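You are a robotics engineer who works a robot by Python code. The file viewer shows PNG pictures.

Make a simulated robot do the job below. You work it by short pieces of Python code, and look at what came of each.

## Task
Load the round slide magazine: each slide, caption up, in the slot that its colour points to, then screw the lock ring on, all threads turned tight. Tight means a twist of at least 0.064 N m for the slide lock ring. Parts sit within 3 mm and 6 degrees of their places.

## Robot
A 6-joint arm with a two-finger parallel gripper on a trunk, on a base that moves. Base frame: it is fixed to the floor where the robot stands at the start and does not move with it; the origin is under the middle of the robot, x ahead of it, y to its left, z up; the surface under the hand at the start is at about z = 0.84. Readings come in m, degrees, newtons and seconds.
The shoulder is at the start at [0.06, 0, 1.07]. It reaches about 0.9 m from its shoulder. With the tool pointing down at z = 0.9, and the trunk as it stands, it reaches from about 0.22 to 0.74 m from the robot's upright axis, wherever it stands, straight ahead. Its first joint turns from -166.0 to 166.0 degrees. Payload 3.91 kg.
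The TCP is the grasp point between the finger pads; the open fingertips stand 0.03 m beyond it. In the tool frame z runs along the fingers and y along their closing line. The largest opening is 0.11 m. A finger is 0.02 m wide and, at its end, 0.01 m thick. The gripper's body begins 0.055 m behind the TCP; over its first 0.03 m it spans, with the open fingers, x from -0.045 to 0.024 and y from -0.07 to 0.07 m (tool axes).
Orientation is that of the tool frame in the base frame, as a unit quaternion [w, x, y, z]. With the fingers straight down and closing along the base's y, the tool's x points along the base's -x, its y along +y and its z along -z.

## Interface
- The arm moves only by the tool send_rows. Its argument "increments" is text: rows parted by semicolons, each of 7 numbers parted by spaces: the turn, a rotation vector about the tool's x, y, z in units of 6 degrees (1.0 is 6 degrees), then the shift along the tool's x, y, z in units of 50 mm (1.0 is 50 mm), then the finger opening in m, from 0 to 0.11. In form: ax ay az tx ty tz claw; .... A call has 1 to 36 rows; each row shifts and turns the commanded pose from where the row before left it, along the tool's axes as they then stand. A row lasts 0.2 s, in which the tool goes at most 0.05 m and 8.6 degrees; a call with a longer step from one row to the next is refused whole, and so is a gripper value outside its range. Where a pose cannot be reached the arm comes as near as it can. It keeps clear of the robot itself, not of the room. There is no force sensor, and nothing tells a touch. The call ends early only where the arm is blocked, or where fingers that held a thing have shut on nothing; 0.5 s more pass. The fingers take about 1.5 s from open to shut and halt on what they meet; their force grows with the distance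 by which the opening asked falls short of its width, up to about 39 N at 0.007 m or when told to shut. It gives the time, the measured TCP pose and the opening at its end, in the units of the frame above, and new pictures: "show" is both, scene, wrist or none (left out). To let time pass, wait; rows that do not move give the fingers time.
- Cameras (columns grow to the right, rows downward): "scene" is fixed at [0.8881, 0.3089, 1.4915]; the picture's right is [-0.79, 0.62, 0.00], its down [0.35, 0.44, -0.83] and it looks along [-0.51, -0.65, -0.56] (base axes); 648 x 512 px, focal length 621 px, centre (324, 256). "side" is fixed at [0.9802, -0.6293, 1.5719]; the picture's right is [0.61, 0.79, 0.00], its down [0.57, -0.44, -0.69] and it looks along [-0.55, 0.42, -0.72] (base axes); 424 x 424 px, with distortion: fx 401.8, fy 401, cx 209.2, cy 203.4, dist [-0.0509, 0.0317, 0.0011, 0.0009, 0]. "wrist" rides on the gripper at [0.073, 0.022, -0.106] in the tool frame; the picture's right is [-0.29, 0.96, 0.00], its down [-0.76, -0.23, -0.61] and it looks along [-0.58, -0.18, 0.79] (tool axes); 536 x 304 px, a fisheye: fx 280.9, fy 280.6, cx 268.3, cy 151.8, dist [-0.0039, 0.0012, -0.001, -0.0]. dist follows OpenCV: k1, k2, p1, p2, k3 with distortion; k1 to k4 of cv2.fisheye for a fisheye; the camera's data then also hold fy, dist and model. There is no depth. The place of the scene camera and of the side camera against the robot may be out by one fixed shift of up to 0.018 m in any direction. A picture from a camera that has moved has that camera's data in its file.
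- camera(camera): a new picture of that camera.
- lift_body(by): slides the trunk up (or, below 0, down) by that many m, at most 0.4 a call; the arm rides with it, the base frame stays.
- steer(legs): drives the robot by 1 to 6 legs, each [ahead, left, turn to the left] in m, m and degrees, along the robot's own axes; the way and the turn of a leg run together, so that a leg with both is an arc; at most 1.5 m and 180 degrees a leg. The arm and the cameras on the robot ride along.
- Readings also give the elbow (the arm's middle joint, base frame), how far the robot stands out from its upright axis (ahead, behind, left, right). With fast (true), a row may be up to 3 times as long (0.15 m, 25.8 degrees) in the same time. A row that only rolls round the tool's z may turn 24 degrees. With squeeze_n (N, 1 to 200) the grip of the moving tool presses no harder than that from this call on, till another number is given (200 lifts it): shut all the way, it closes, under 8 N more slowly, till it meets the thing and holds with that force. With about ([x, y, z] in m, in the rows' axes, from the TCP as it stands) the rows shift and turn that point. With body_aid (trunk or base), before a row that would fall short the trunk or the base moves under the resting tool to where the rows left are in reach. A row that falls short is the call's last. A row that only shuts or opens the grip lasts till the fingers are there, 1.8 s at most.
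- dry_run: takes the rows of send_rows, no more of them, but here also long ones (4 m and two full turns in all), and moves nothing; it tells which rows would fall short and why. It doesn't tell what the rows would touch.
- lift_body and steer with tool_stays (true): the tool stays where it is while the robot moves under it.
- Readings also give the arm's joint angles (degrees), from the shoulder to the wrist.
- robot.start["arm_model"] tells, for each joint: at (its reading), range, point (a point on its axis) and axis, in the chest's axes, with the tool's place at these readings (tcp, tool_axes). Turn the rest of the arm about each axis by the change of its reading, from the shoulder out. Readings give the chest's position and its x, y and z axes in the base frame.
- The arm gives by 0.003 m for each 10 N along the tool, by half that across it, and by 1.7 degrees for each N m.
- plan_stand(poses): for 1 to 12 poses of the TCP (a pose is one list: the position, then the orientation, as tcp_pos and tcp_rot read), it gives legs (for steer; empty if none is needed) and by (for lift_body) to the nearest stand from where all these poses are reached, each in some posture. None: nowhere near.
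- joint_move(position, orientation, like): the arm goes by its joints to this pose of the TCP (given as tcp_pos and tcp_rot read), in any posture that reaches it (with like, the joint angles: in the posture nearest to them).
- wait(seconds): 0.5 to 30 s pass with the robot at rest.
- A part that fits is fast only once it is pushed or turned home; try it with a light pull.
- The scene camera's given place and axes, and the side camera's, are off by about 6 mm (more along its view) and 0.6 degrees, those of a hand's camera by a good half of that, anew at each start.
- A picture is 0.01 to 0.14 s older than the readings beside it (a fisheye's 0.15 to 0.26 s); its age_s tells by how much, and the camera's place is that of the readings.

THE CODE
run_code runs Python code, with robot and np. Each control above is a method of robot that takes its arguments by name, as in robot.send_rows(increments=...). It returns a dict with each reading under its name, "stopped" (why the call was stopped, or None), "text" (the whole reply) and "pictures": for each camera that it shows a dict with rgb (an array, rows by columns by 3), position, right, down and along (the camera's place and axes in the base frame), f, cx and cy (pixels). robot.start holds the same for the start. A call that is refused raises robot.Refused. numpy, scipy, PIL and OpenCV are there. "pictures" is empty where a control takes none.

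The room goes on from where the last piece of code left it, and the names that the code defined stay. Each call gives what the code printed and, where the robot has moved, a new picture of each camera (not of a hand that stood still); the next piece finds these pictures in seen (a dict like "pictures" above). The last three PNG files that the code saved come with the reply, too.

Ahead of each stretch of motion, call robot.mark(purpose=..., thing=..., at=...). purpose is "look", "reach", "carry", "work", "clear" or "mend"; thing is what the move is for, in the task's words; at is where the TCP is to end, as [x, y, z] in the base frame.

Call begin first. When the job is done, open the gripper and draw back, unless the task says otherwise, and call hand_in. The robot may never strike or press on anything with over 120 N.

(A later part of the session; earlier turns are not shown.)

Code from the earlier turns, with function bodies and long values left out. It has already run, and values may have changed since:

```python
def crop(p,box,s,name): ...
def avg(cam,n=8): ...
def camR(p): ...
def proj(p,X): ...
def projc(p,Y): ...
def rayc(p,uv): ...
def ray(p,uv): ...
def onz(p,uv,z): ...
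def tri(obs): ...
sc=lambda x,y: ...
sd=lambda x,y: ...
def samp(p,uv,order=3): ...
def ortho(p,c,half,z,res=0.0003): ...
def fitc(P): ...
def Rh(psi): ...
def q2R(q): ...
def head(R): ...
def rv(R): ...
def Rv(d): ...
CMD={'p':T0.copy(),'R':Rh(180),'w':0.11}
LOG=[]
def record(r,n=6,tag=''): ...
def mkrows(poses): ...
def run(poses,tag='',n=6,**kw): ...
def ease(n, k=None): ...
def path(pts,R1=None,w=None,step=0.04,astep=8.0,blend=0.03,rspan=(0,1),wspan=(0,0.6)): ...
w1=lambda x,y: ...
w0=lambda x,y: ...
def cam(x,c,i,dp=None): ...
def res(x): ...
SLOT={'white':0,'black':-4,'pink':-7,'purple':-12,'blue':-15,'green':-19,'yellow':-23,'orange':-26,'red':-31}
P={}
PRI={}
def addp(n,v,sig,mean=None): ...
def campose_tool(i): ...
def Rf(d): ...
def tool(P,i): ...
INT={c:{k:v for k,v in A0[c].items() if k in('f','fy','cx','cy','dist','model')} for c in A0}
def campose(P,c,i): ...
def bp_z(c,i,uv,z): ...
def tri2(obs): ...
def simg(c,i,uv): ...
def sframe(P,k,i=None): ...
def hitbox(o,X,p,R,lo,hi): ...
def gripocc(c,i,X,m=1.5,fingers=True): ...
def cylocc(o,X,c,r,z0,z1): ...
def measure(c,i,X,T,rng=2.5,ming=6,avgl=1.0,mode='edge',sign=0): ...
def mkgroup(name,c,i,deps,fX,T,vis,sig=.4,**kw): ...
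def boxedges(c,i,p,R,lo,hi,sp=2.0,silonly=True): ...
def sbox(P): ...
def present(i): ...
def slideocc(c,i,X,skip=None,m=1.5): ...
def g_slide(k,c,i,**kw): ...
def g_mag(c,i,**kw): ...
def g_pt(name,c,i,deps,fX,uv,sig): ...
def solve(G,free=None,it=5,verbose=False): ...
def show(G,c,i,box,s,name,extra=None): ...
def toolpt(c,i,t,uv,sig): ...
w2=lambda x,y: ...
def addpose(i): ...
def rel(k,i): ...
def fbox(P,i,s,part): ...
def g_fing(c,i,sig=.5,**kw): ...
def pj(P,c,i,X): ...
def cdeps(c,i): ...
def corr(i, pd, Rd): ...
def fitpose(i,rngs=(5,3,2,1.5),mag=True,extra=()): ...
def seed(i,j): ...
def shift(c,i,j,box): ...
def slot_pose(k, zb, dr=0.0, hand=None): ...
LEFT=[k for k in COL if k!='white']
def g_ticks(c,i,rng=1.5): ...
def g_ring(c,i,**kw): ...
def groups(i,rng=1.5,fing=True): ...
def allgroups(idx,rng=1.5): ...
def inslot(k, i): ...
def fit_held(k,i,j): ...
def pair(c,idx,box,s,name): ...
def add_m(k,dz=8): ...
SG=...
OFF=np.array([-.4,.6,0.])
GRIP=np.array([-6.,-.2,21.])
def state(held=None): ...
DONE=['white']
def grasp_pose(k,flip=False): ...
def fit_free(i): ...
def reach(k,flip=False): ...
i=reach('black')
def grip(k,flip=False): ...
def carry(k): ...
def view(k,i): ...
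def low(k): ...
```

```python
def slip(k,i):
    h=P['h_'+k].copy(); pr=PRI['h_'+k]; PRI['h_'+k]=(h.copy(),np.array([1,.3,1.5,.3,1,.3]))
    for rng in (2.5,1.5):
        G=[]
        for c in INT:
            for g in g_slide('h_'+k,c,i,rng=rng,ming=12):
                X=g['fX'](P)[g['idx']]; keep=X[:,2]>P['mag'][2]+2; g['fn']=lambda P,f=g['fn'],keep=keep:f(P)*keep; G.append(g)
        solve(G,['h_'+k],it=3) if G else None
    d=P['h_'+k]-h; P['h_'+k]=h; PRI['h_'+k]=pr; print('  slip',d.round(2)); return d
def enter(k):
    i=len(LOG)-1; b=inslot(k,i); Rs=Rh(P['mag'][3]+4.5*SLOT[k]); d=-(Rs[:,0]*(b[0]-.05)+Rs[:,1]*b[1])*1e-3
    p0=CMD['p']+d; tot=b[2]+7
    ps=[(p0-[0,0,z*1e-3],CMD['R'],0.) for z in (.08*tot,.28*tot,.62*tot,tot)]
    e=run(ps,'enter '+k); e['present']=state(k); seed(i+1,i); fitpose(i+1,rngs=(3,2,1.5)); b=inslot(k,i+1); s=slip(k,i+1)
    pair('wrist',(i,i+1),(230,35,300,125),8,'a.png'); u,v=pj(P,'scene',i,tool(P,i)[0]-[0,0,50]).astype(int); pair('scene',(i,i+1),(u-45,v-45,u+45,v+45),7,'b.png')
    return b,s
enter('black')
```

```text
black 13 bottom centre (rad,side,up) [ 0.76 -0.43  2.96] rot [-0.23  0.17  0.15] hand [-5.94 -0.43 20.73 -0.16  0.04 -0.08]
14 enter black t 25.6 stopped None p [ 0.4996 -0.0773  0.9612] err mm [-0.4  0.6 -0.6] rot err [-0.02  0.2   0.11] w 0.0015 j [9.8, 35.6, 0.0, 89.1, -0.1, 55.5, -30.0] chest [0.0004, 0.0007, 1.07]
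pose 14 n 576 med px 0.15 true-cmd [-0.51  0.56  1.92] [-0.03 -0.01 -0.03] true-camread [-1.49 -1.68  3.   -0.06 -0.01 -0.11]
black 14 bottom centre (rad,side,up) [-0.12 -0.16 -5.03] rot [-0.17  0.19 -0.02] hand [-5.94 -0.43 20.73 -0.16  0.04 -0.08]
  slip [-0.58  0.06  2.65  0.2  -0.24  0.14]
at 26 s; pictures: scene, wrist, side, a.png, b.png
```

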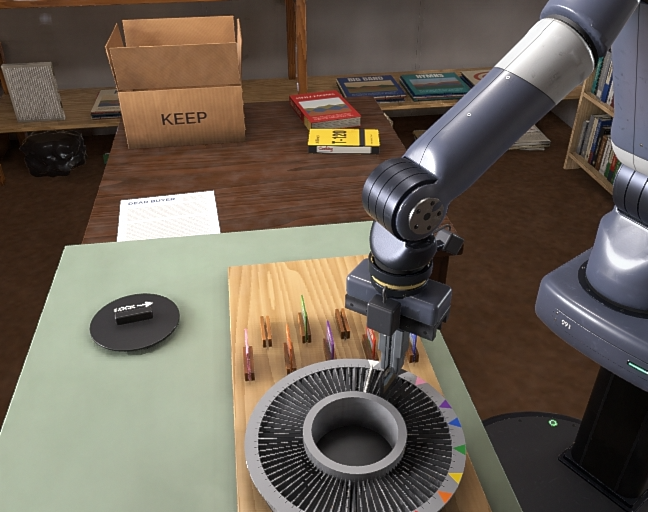

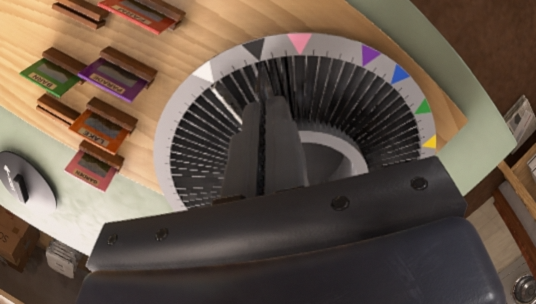

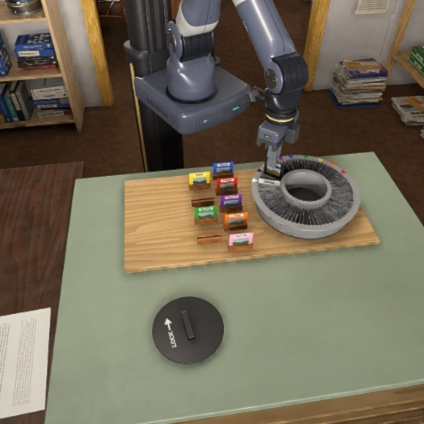

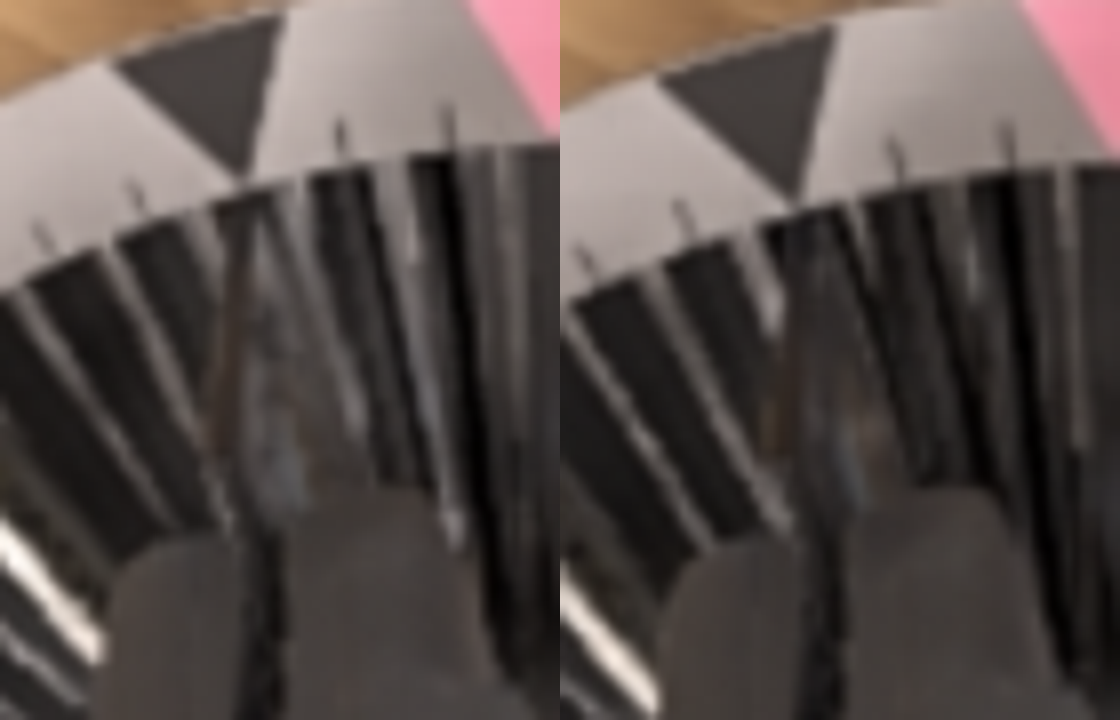

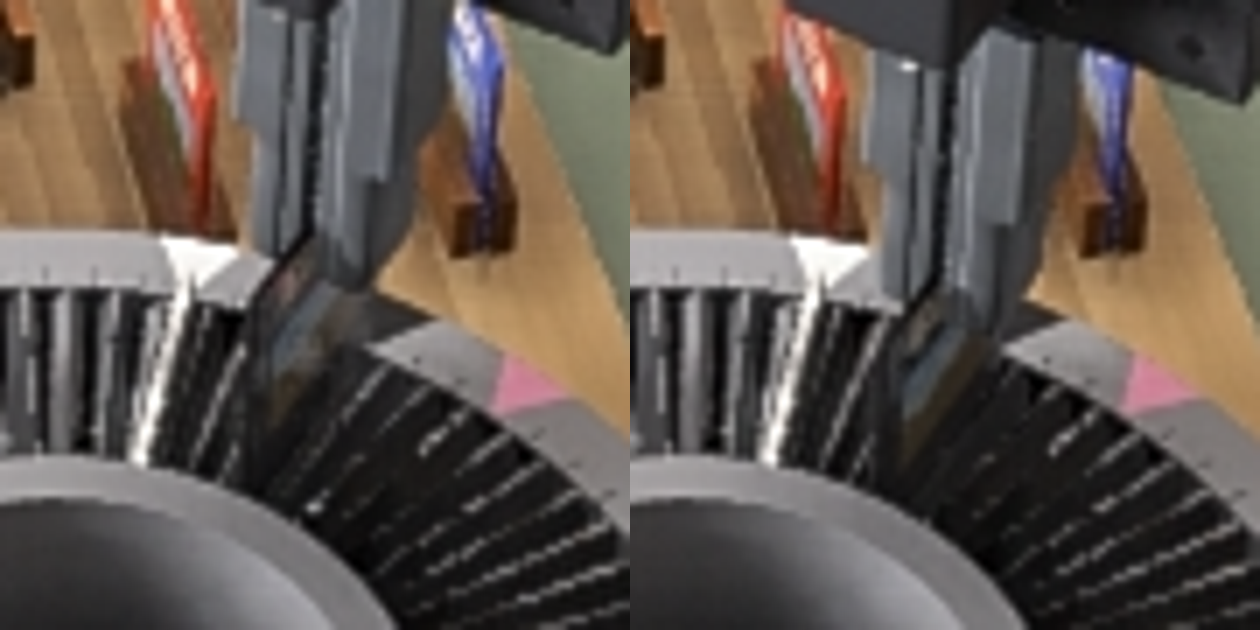

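```python
def seat(k):
    i=len(LOG)-1; b=inslot(k,i); Rs=Rh(P['mag'][3]+4.5*SLOT[k]); d=-(Rs[:,0]*b[0]+Rs[:,1]*b[1])*.7e-3
    pc=CMD['p']+d; pc[2]=(P['mag'][2]+30+1.2)/1e3
    e=run(path([pc],None,0.,step=0.009),'seat '+k); e['present']=state(k); seed(i+1,i); fitpose(i+1,rngs=(3,2,1.5)); b=inslot(k,i+1); s=slip(k,i+1)
    pair('wrist',(i,i+1),(230,45,300,135),8,'a.png'); u,v=pj(P,'scene',i,tool(P,i)[0]-[0,0,55]).astype(int); pair('scene',(i,i+1),(u-45,v-45,u+45,v+45),7,'b.png')
    return b,s
seat('black')
```

```text
black 14 bottom centre (rad,side,up) [-0.12 -0.16 -5.03] rot [-0.17  0.19 -0.02] hand [-5.94 -0.43 20.73 -0.16  0.04 -0.08]
15 seat black t 27.0 stopped None p [ 0.4999 -0.0777  0.9289] err mm [-0.   0.2 -0. ] rot err [-0.02  0.2   0.11] w 0.0015 j [9.9, 39.1, 0.0, 90.4, -0.1, 50.8, -30.1] chest [0.0004, 0.0006, 1.07]
pose 15 n 536 med px 0.2 true-cmd [-0.18  0.86  1.34] [-0.05  0.18 -0.04] true-camread [-0.25 -0.52  3.36 -0.01  0.1  -0.02]
black 15 bottom centre (rad,side,up) [ -0.22   0.18 -38.5 ] rot [-0.22  0.37  0.  ] hand [-5.94 -0.43 20.73 -0.16  0.04 -0.08]
  slip [ 0.94  0.11  1.56  0.02 -0.68  0.24]
at 27 s; pictures: scene, wrist, side, a.png, b.png
```

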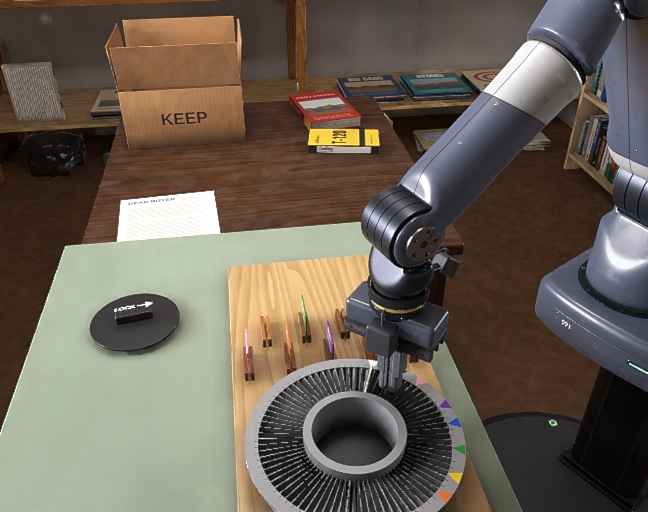

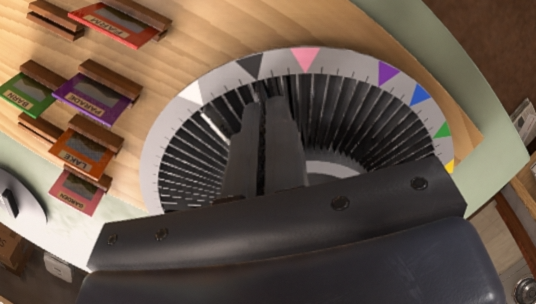

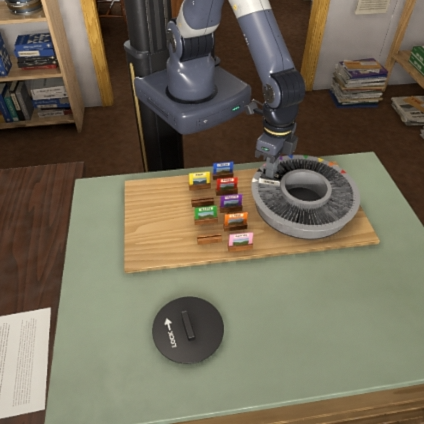

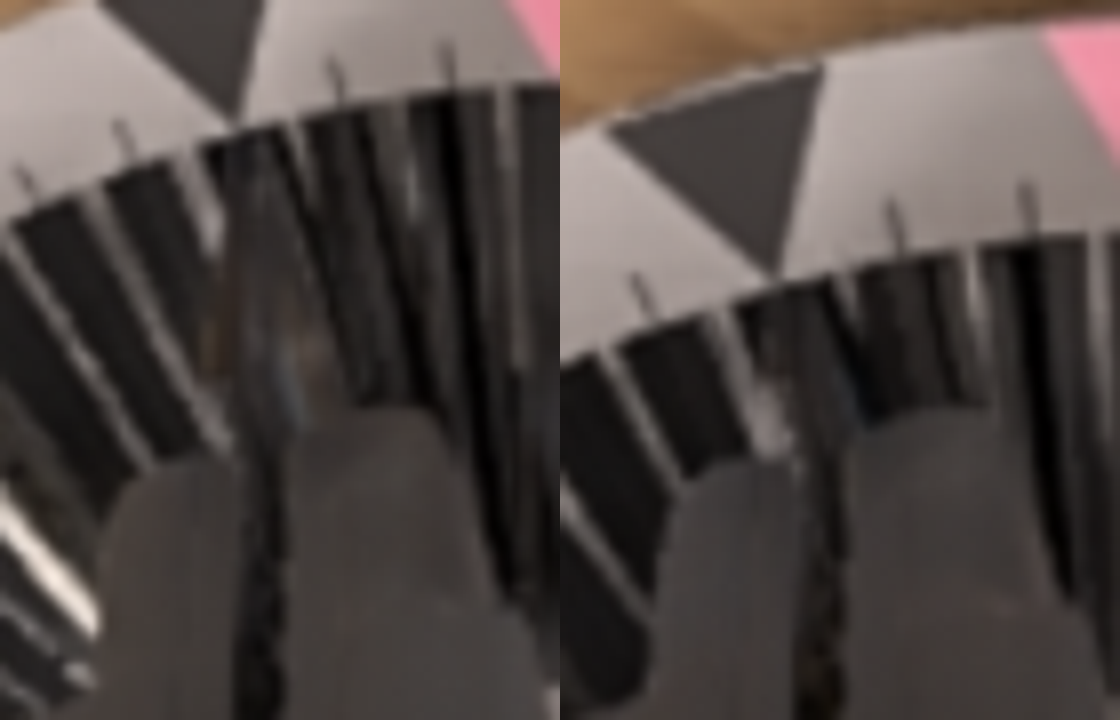

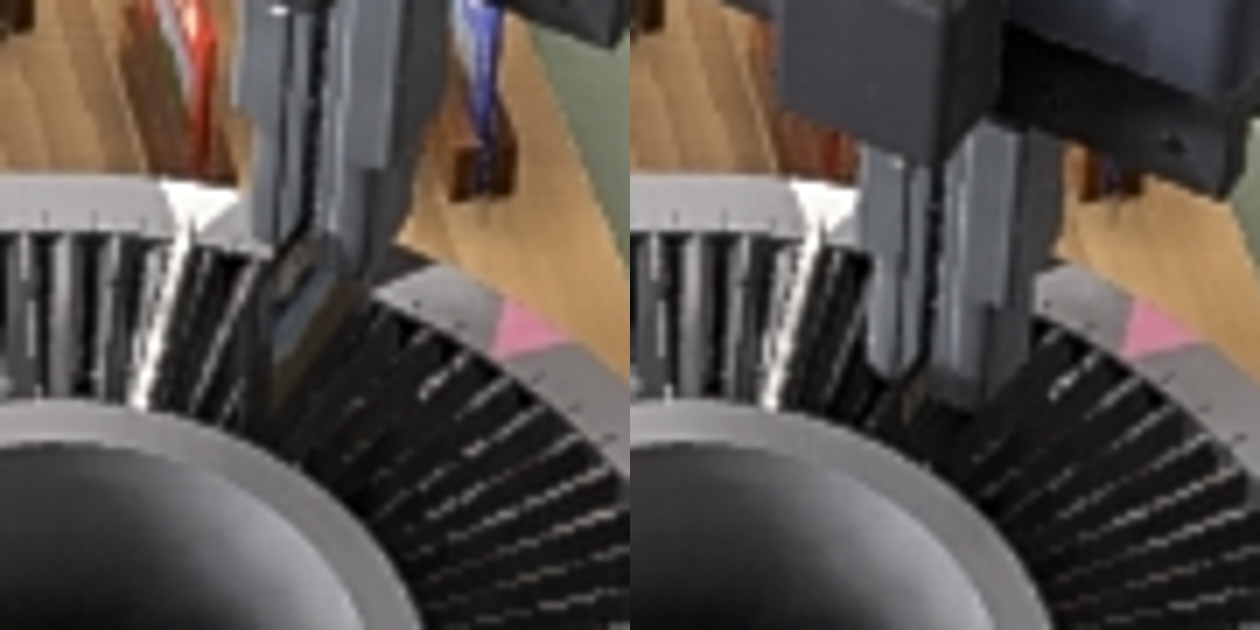

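```python
def release(k):
    robot.mark(purpose='clear',thing=k+' slide',at=CMD['p'].tolist())
    e=run([(CMD['p'],CMD['R'],0.008)],'release '+k); DONE.append(k); add_m(k); e['present']=state(); i=len(LOG)-1
    seed(i,i-1); fitpose(i,rngs=(2,1.5)); crop(e['wrist'],(170,40,340,160),7,'a.png')
OFF=np.array([-.6,.7,.3])
release('black'); i=reach('pink'); crop(LOG[i]['scene'],(220,280,480,450),4.5,'b.png')
```

```text
16 release black t 27.7 stopped None p [ 0.5    -0.0774  0.9288] err mm [ 0.1  0.5 -0.1] rot err [-0.02  0.2   0.11] w 0.0072 j [9.9, 39.1, 0.0, 90.3, -0.2, 50.8, -30.0] chest [0.0004, 0.0007, 1.07]
pose 16 n 529 med px 0.2 true-cmd [ 0.22  1.08 -0.59] [-0.21  0.6  -0.01] true-camread [ 0.01 -0.56  1.47 -0.15  0.49  0.01]
17 at pink t 31.3 stopped None p [ 0.5964 -0.2613  0.9203] err mm [-1.2  0.8 -0.6] rot err [-0.02  0.26  0.06] w 0.0188 j [25.9, 59.0, 0.0, 53.6, -0.2, 67.3, -86.5] chest [0.0016, 0.0004, 1.0702]
pose 17 n 379 med px 0.21 true-cmd [-1.31  1.85 -0.97] [ 0.14 -0.2  -0.1 ] true-camread [ 0.37  2.59 -0.35  0.33 -0.27 -0.13]
  true-cmd [-1.63  1.49 -0.61] [ 0.24 -0.51 -0.22]
slide in tool (array([-5.66, -1.35, 20.15]), array([ 0.03,  0.52, -0.19]))
at 31 s; pictures: scene, wrist, side, a.png, c.png, b.png
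```

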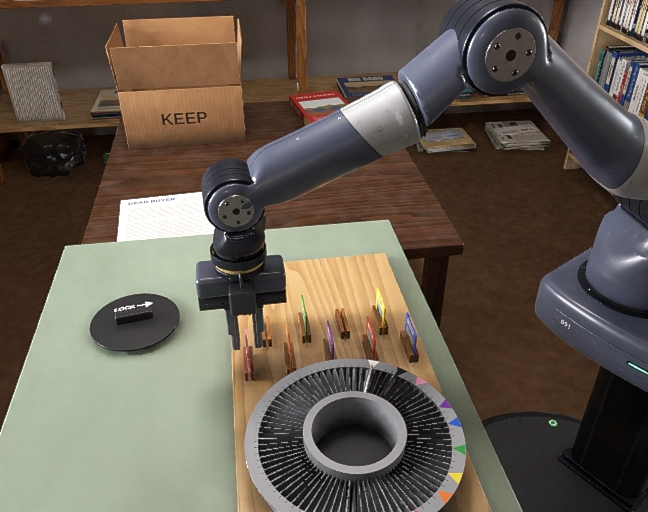

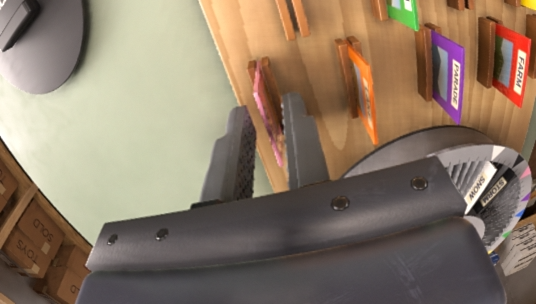

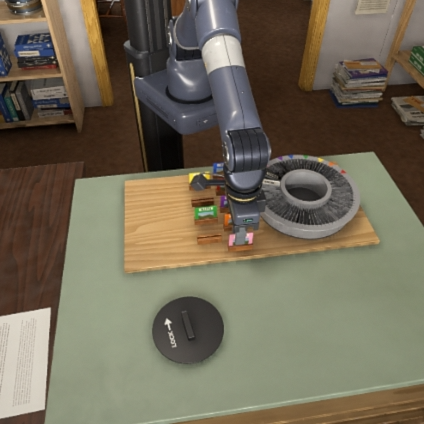

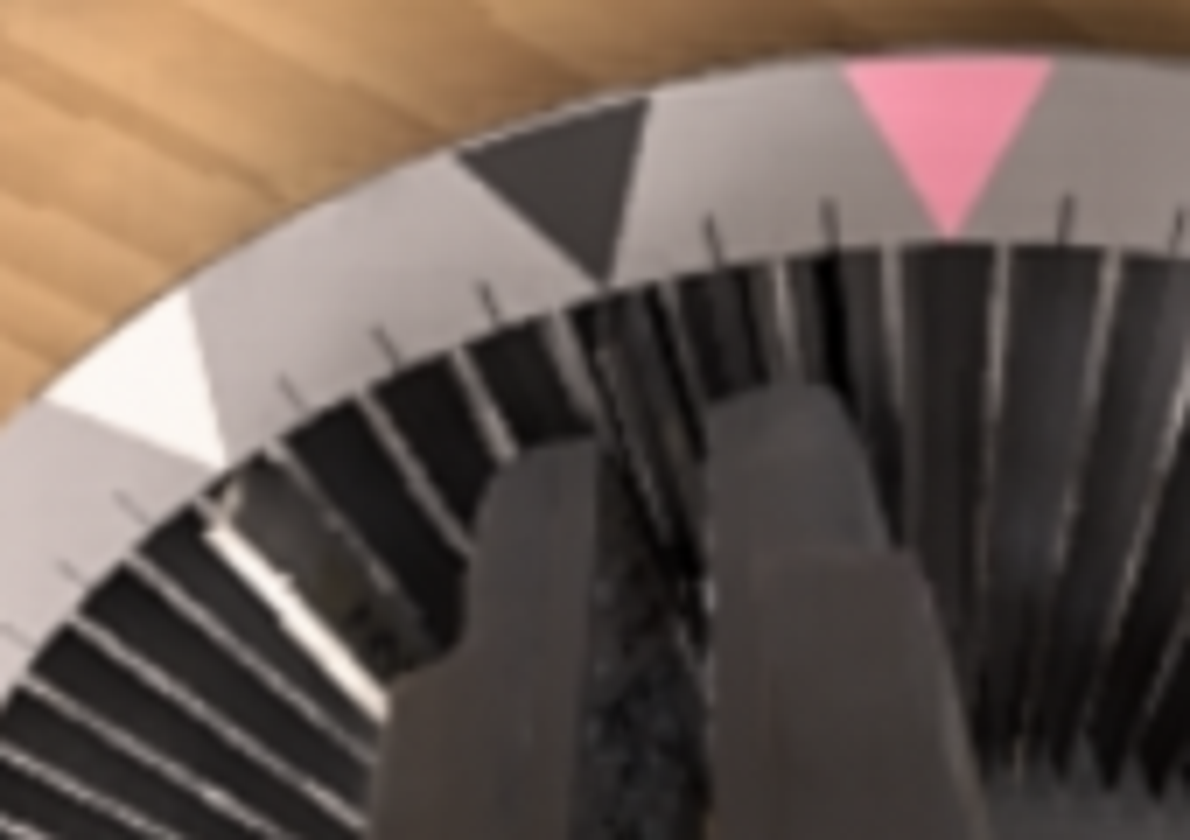

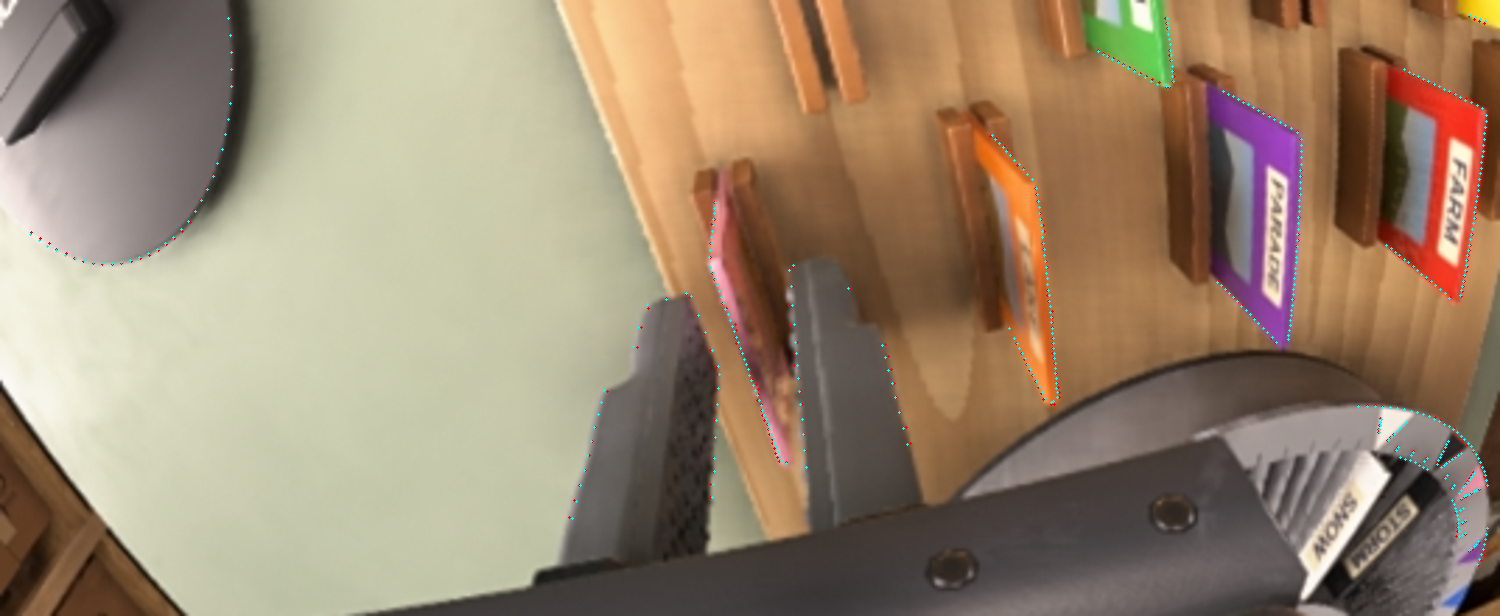

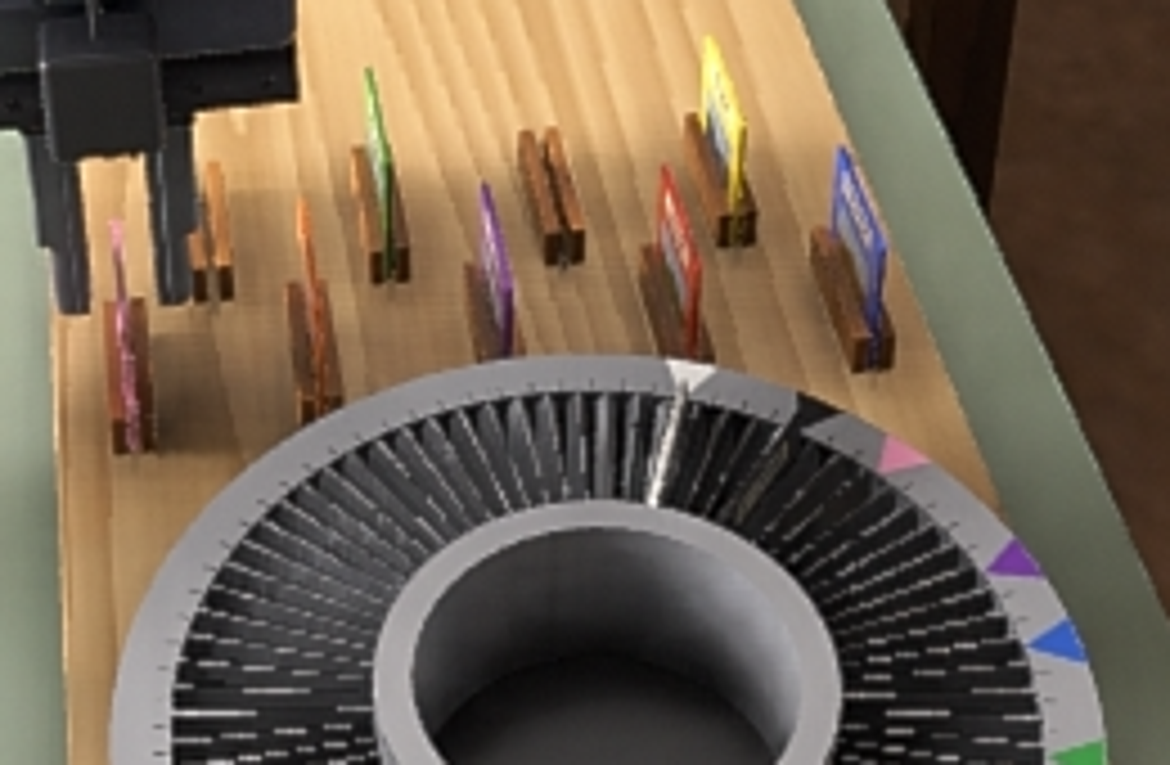

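```python
grip('pink'); carry('pink')
```

```text
18 grip pink t 32.6 stopped None p [ 0.5973 -0.2614  0.9203] err mm [-1.2  1.2 -0.6] rot err [-0.1  -0.06  0.06] w 0.0017 j [26.0, 59.3, 0.0, 53.0, 0.1, 67.8, -86.7] chest [0.0016, 0.0005, 1.0702]
pose 18 n 351 med px 0.23 true-cmd [-1.    1.65 -2.12] [ 0.6  -0.28 -0.  ] true-camread [-1.67  0.31 -1.63  0.42 -0.28  0.01]
in hand [-5.62  0.27 19.38] [-0.11  0.66 -0.1 ]
19 hover pink t 36.0 stopped None p [ 0.493  -0.0546  0.9827] err mm [-0.9  2.5 -0.3] rot err [ 0.04 -0.13  0.13] w 0.0017 j [7.4, 31.9, 0.0, 90.8, 0.1, 56.5, -14.3] chest [-0.0003, -0.0004, 1.0703]
pose 19 n 611 med px 0.19 true-cmd [0.04 0.98 1.48] [ 0.1   0.08 -0.07] true-camread [-0.68  1.33  3.38  0.15  0.38  0.01]
  true-cmd [-0.18  1.39  1.4 ] [-0.13 -0.1  -0.12]
pink 19 bottom centre (rad,side,up) [ 0.19  0.45 17.13] rot [ 0.04 -0.19  0.02] hand [-5.73 -0.49 19.37 -0.22  0.56 -0.  ]
at 36 s; pictures: scene, wrist, side, c.png, a.png, b.png
```

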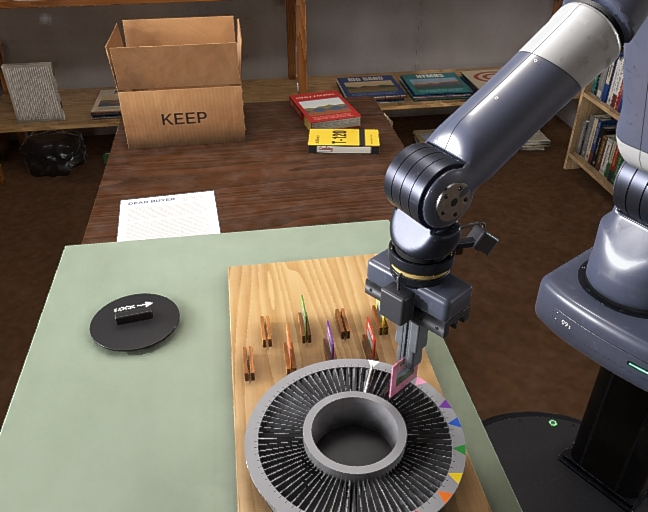

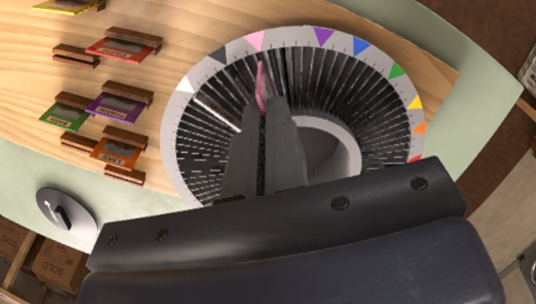

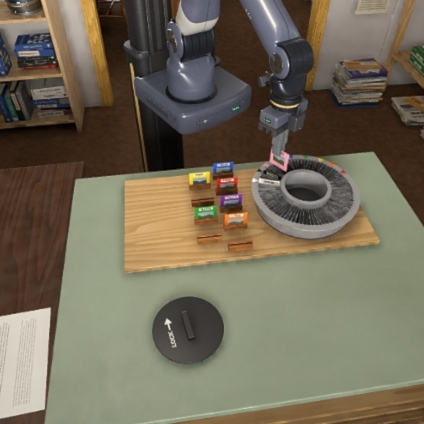

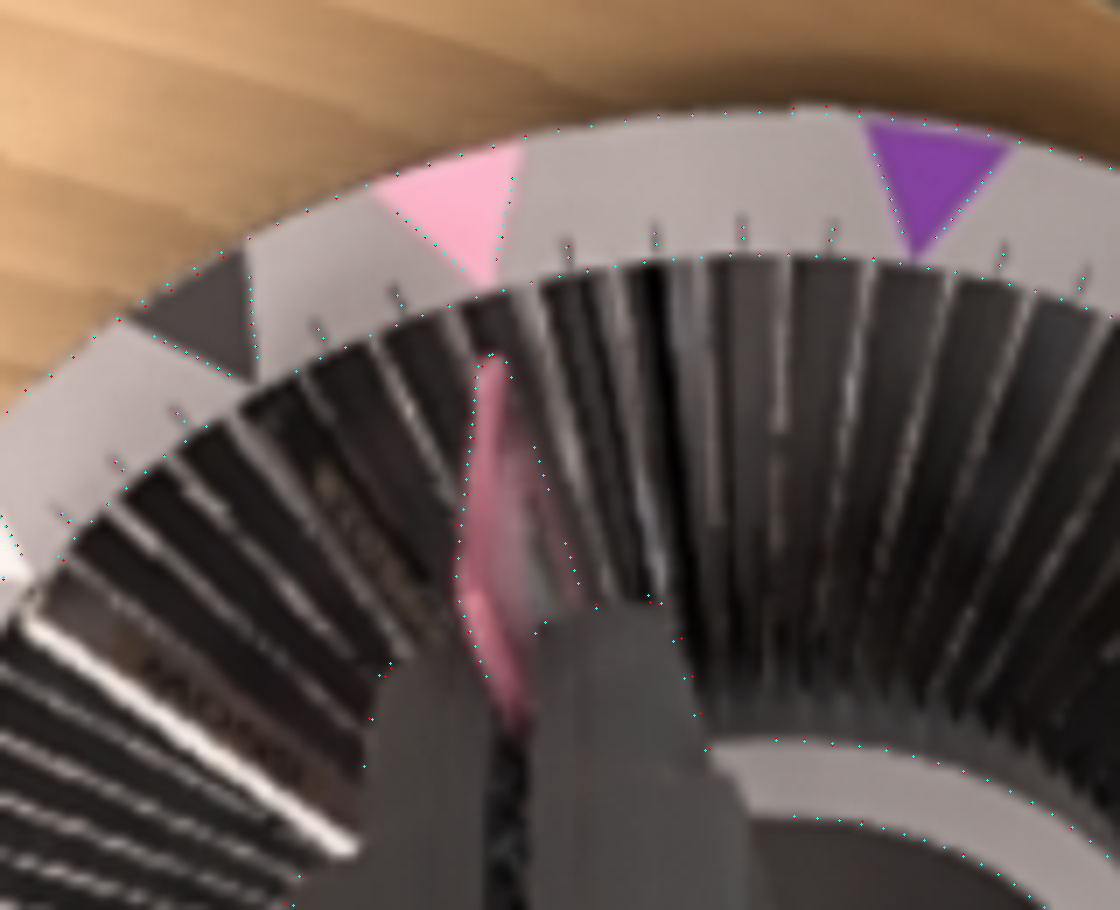

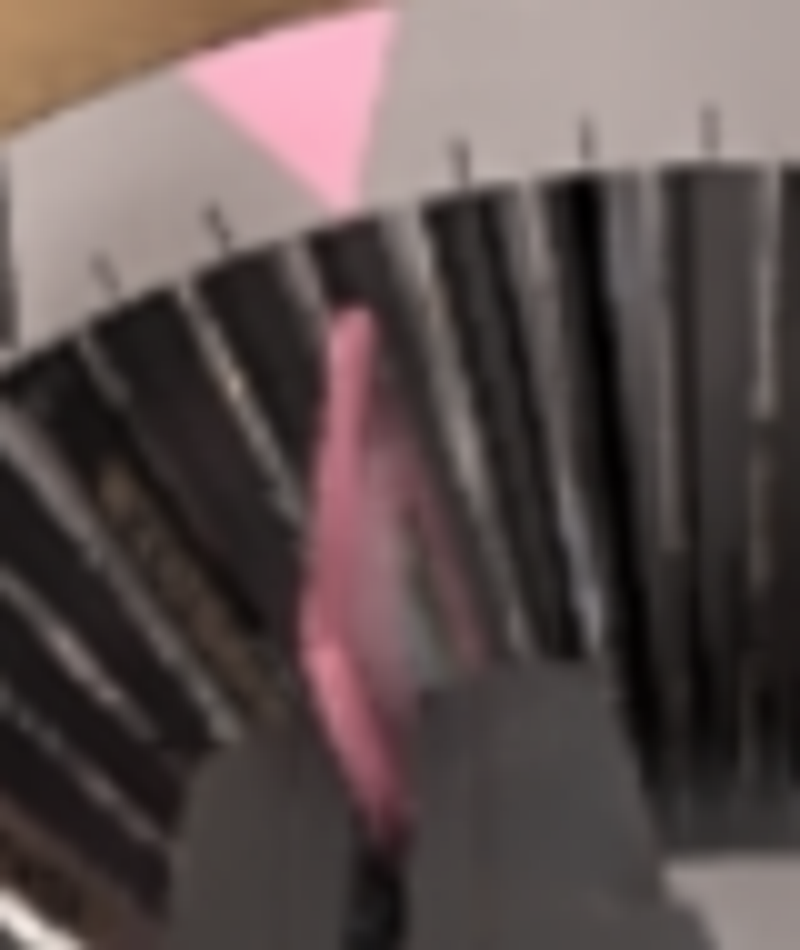

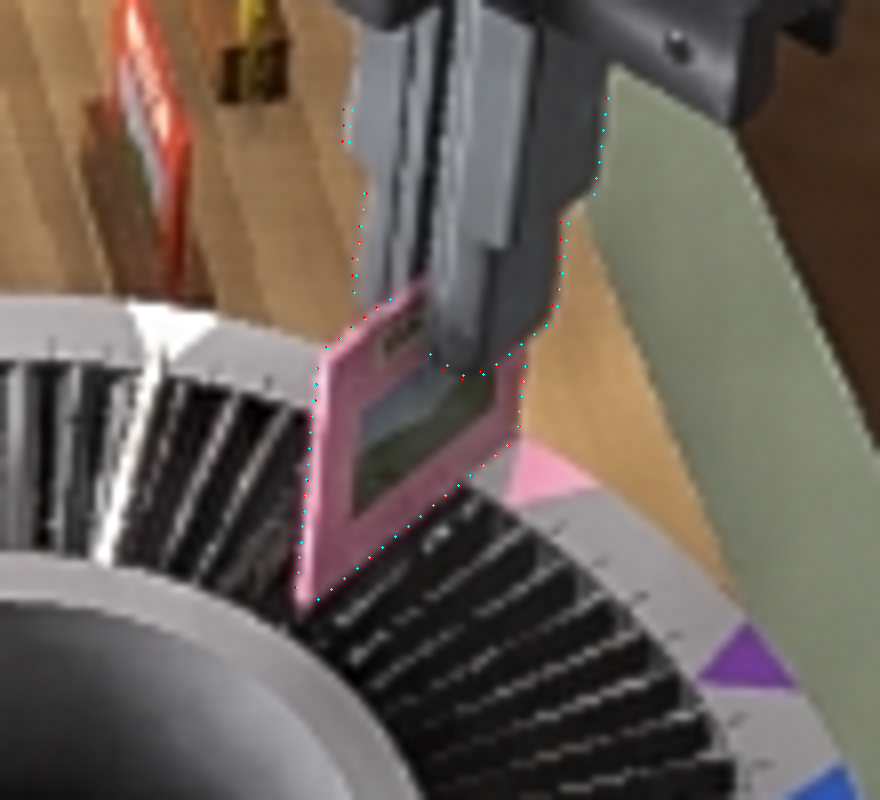

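```python
def low(k):
    i=len(LOG)-1; b=inslot(k,i); Rs=Rh(P['mag'][3]+4.5*SLOT[k]); a=rv(Rs.T@sframe(P,'h_'+k,i)[1])
    if abs(a).max()>.45: pc,Rc=corr(i,*slot_pose(k,2.5,0.3))
    else: pc,Rc=CMD['p']-(Rs[:,0]*(b[0]-.3)+Rs[:,1]*b[1]*.8+[0,0,b[2]-2.5])*1e-3,CMD['R']
    dz=CMD['p'][2]-pc[2]
    e=run(path([pc+[0,0,dz*.75],pc],Rc,0.,step=0.007,blend=.003),'low '+k); e['present']=state(k);e['free']=True
    b=fit_held(k,i+1,i); view(k,i+1); return b
def insert(k):
    b=low(k)
    if abs(b[0])>1.2 or abs(b[1])>1.0: print('HOLD: off');return False
    b,s=enter(k)
    if b[2]>-4 or abs(b[:2]).max()>1.1 or s[2]<-1.5 or abs(s[4])>1.5: print('HOLD: entry');return False
    b,s=seat(k); return b[2]<-35
print(insert('pink'))
```

```text
pink 19 bottom centre (rad,side,up) [ 0.19  0.45 17.13] rot [ 0.04 -0.19  0.02] hand [-5.73 -0.49 19.37 -0.22  0.56 -0.  ]
20 low pink t 37.2 stopped None p [ 0.4921 -0.0556  0.9673] err mm [-1.7  1.9 -1.1] rot err [ 0.04 -0.13 -0.1 ] w 0.0017 j [7.4, 33.2, 0.0, 91.7, 0.1, 54.2, -14.4] chest [-0.0003, -0.0004, 1.0703]
pose 20 n 599 med px 0.19 true-cmd [-1.15  0.89  0.76] [ 0.1   0.02 -0.01] true-camread [-1.43 -0.52  1.    0.06  0.35 -0.09]
  true-cmd [-1.28  1.16  0.72] [-0.06 -0.11 -0.04]
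pink 20 bottom centre (rad,side,up) [1.41 0.11 2.1 ] rot [-0.01 -0.14 -0.13] hand [-5.79 -0.45 19.09 -0.2   0.62 -0.07]
HOLD: off
False
at 37 s; pictures: scene, wrist, side, c.png, a.png, b.png
```

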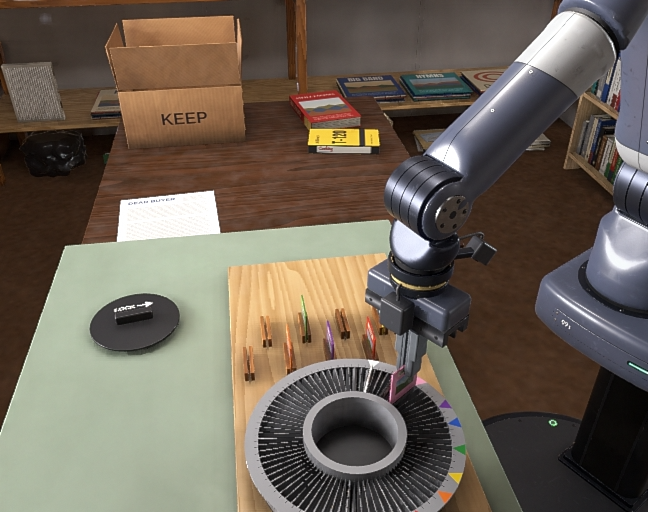

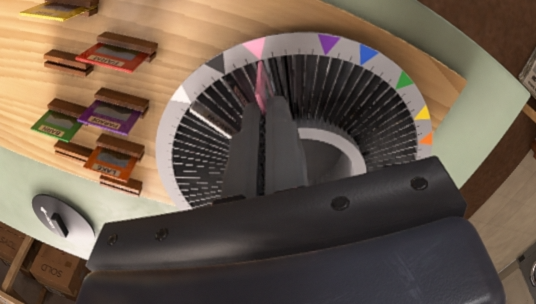

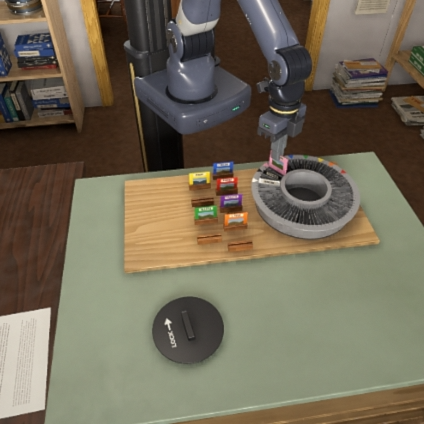

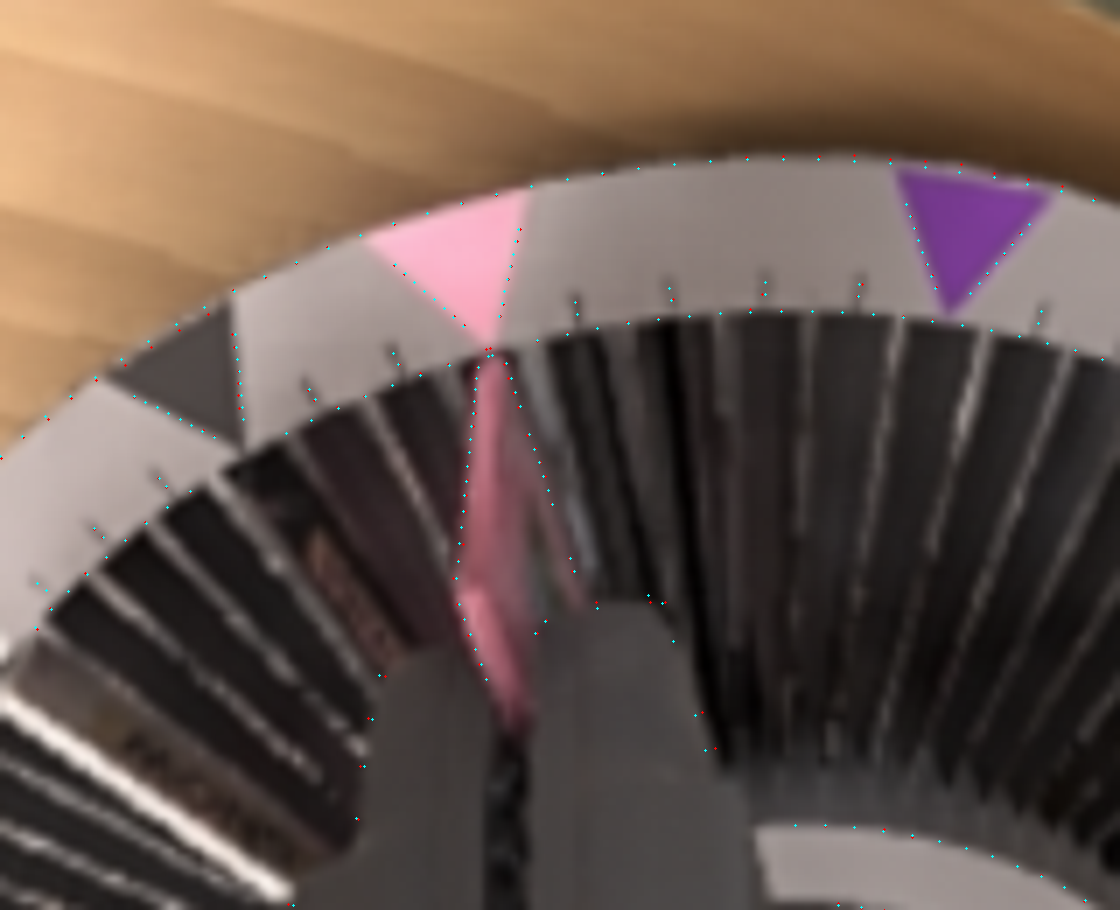

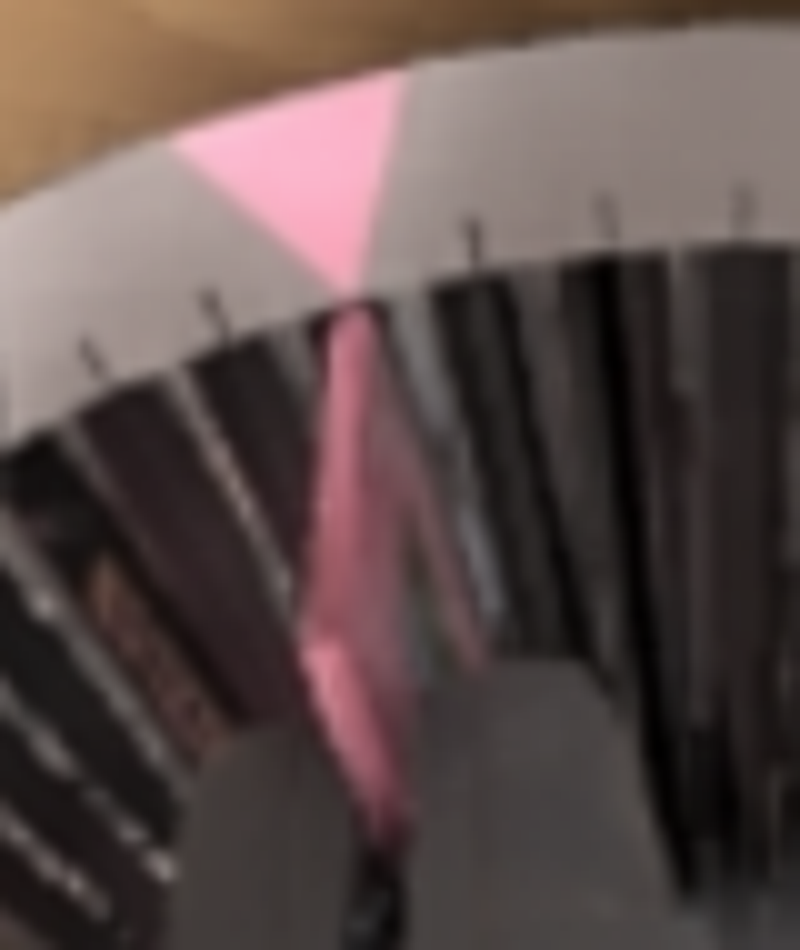

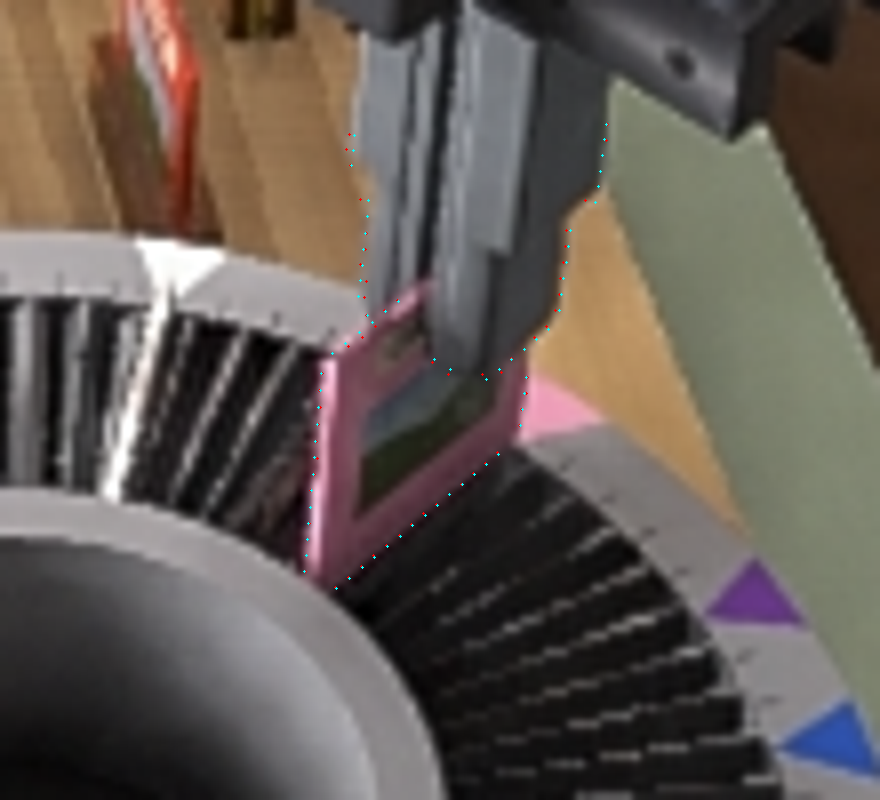

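```python
def nudge(k):
    i=len(LOG)-1; b=inslot(k,i); Rs=Rh(P['mag'][3]+4.5*SLOT[k])
    pc=CMD['p']-(Rs[:,0]*(b[0]-.05)+Rs[:,1]*b[1]+[0,0,max(0,min(1,b[2]-1.6))])*1e-3
    e=run([(pc,CMD['R'],0.)],'trim '+k); e['present']=state(k);e['free']=True
    b=fit_held(k,i+1,i); view(k,i+1); return b
def insert(k,start=True):
    b=low(k) if start else inslot(k,len(LOG)-1)
    if abs(b[0])>1.0 or abs(b[1])>.8: b=nudge(k)
    if abs(b[0])>1.0 or abs(b[1])>.8: print('HOLD: off');return False
    b,s=enter(k)
    if b[2]>-4 or abs(b[:2]).max()>1.1 or s[2]<-1.5 or abs(s[4])>1.5: print('HOLD: entry');return False
    b,s=seat(k); return b[2]<-35
print(insert('pink',False))
```

```text
pink 20 bottom centre (rad,side,up) [1.41 0.11 2.1 ] rot [-0.01 -0.14 -0.13] hand [-5.79 -0.45 19.09 -0.2   0.62 -0.07]
pink 20 bottom centre (rad,side,up) [1.41 0.11 2.1 ] rot [-0.01 -0.14 -0.13] hand [-5.79 -0.45 19.09 -0.2   0.62 -0.07]
21 trim pink t 37.7 stopped None p [ 0.4947 -0.0546  0.9674] err mm [-0.5  2.8 -0.5] rot err [ 0.04 -0.13 -0.1 ] w 0.0017 j [7.4, 33.5, 0.0, 91.4, 0.1, 54.3, -14.4] chest [-0.0002, -0.0004, 1.0703]
pose 21 n 600 med px 0.2 true-cmd [-1.84  1.17  0.26] [ 0.08  0.03 -0.01] true-camread [-2.26  0.72  2.01  0.03  0.21  0.01]
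  true-cmd [-1.94  1.39  0.22] [-0.06 -0.08 -0.04]
pink 21 bottom centre (rad,side,up) [0.58 0.29 1.24] rot [-0.   -0.11 -0.17] hand [-5.92 -0.46 18.94 -0.2   0.62 -0.11]
pink 21 bottom centre (rad,side,up) [0.58 0.29 1.24] rot [-0.   -0.11 -0.17] hand [-5.92 -0.46 18.94 -0.2   0.62 -0.11]
22 enter pink t 38.8 stopped None p [ 0.4955 -0.0561  0.9579] err mm [-0.2  1.6 -1.7] rot err [ 0.04 -0.13 -0.1 ] w 0.0017 j [7.5, 34.4, 0.0, 91.7, 0.2, 53.1, -14.5] chest [-0.0003, -0.0004, 1.0703]
pose 22 n 585 med px 0.17 true-cmd [-0.71  0.83  1.52] [0.06 0.05 0.01] true-camread [-0.54  0.29  3.01  0.    0.32 -0.02]
pink 22 bottom centre (rad,side,up) [-0.96 -0.53 -5.71] rot [-0.14  0.01 -0.22] hand [-5.92 -0.46 18.94 -0.2   0.62 -0.11]
  slip [ 0.07 -0.05  0.19 -0.31  0.23 -0.12]
pink 22 bottom centre (rad,side,up) [-0.96 -0.53 -5.71] rot [-0.14  0.01 -0.22] hand [-5.92 -0.46 18.94 -0.2   0.62 -0.11]
23 seat pink t 40.3 stopped None p [ 0.494  -0.056   0.9289] err mm [-1.   1.4 -0. ] rot err [ 0.04 -0.13 -0.1 ] w 0.0017 j [7.5, 37.7, 0.0, 93.0, 0.1, 48.5, -14.5] chest [-0.0002, -0.0004, 1.0703]
pose 23 n 523 med px 0.2 true-cmd [-0.8   0.82  0.81] [ 0.09  0.21 -0.04] true-camread [-0.81 -0.13  1.51 -0.01  0.46 -0.09]
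pink 23 bottom centre (rad,side,up) [ -0.02  -0.1  -37.15] rot [-0.19  0.16 -0.16] hand [-5.92 -0.46 18.94 -0.2   0.62 -0.11]
  slip [ 0.68  0.23 -0.96  0.02 -0.24  0.04]
True
at 40 s; pictures: scene, wrist, side, c.png, a.png, b.png
```

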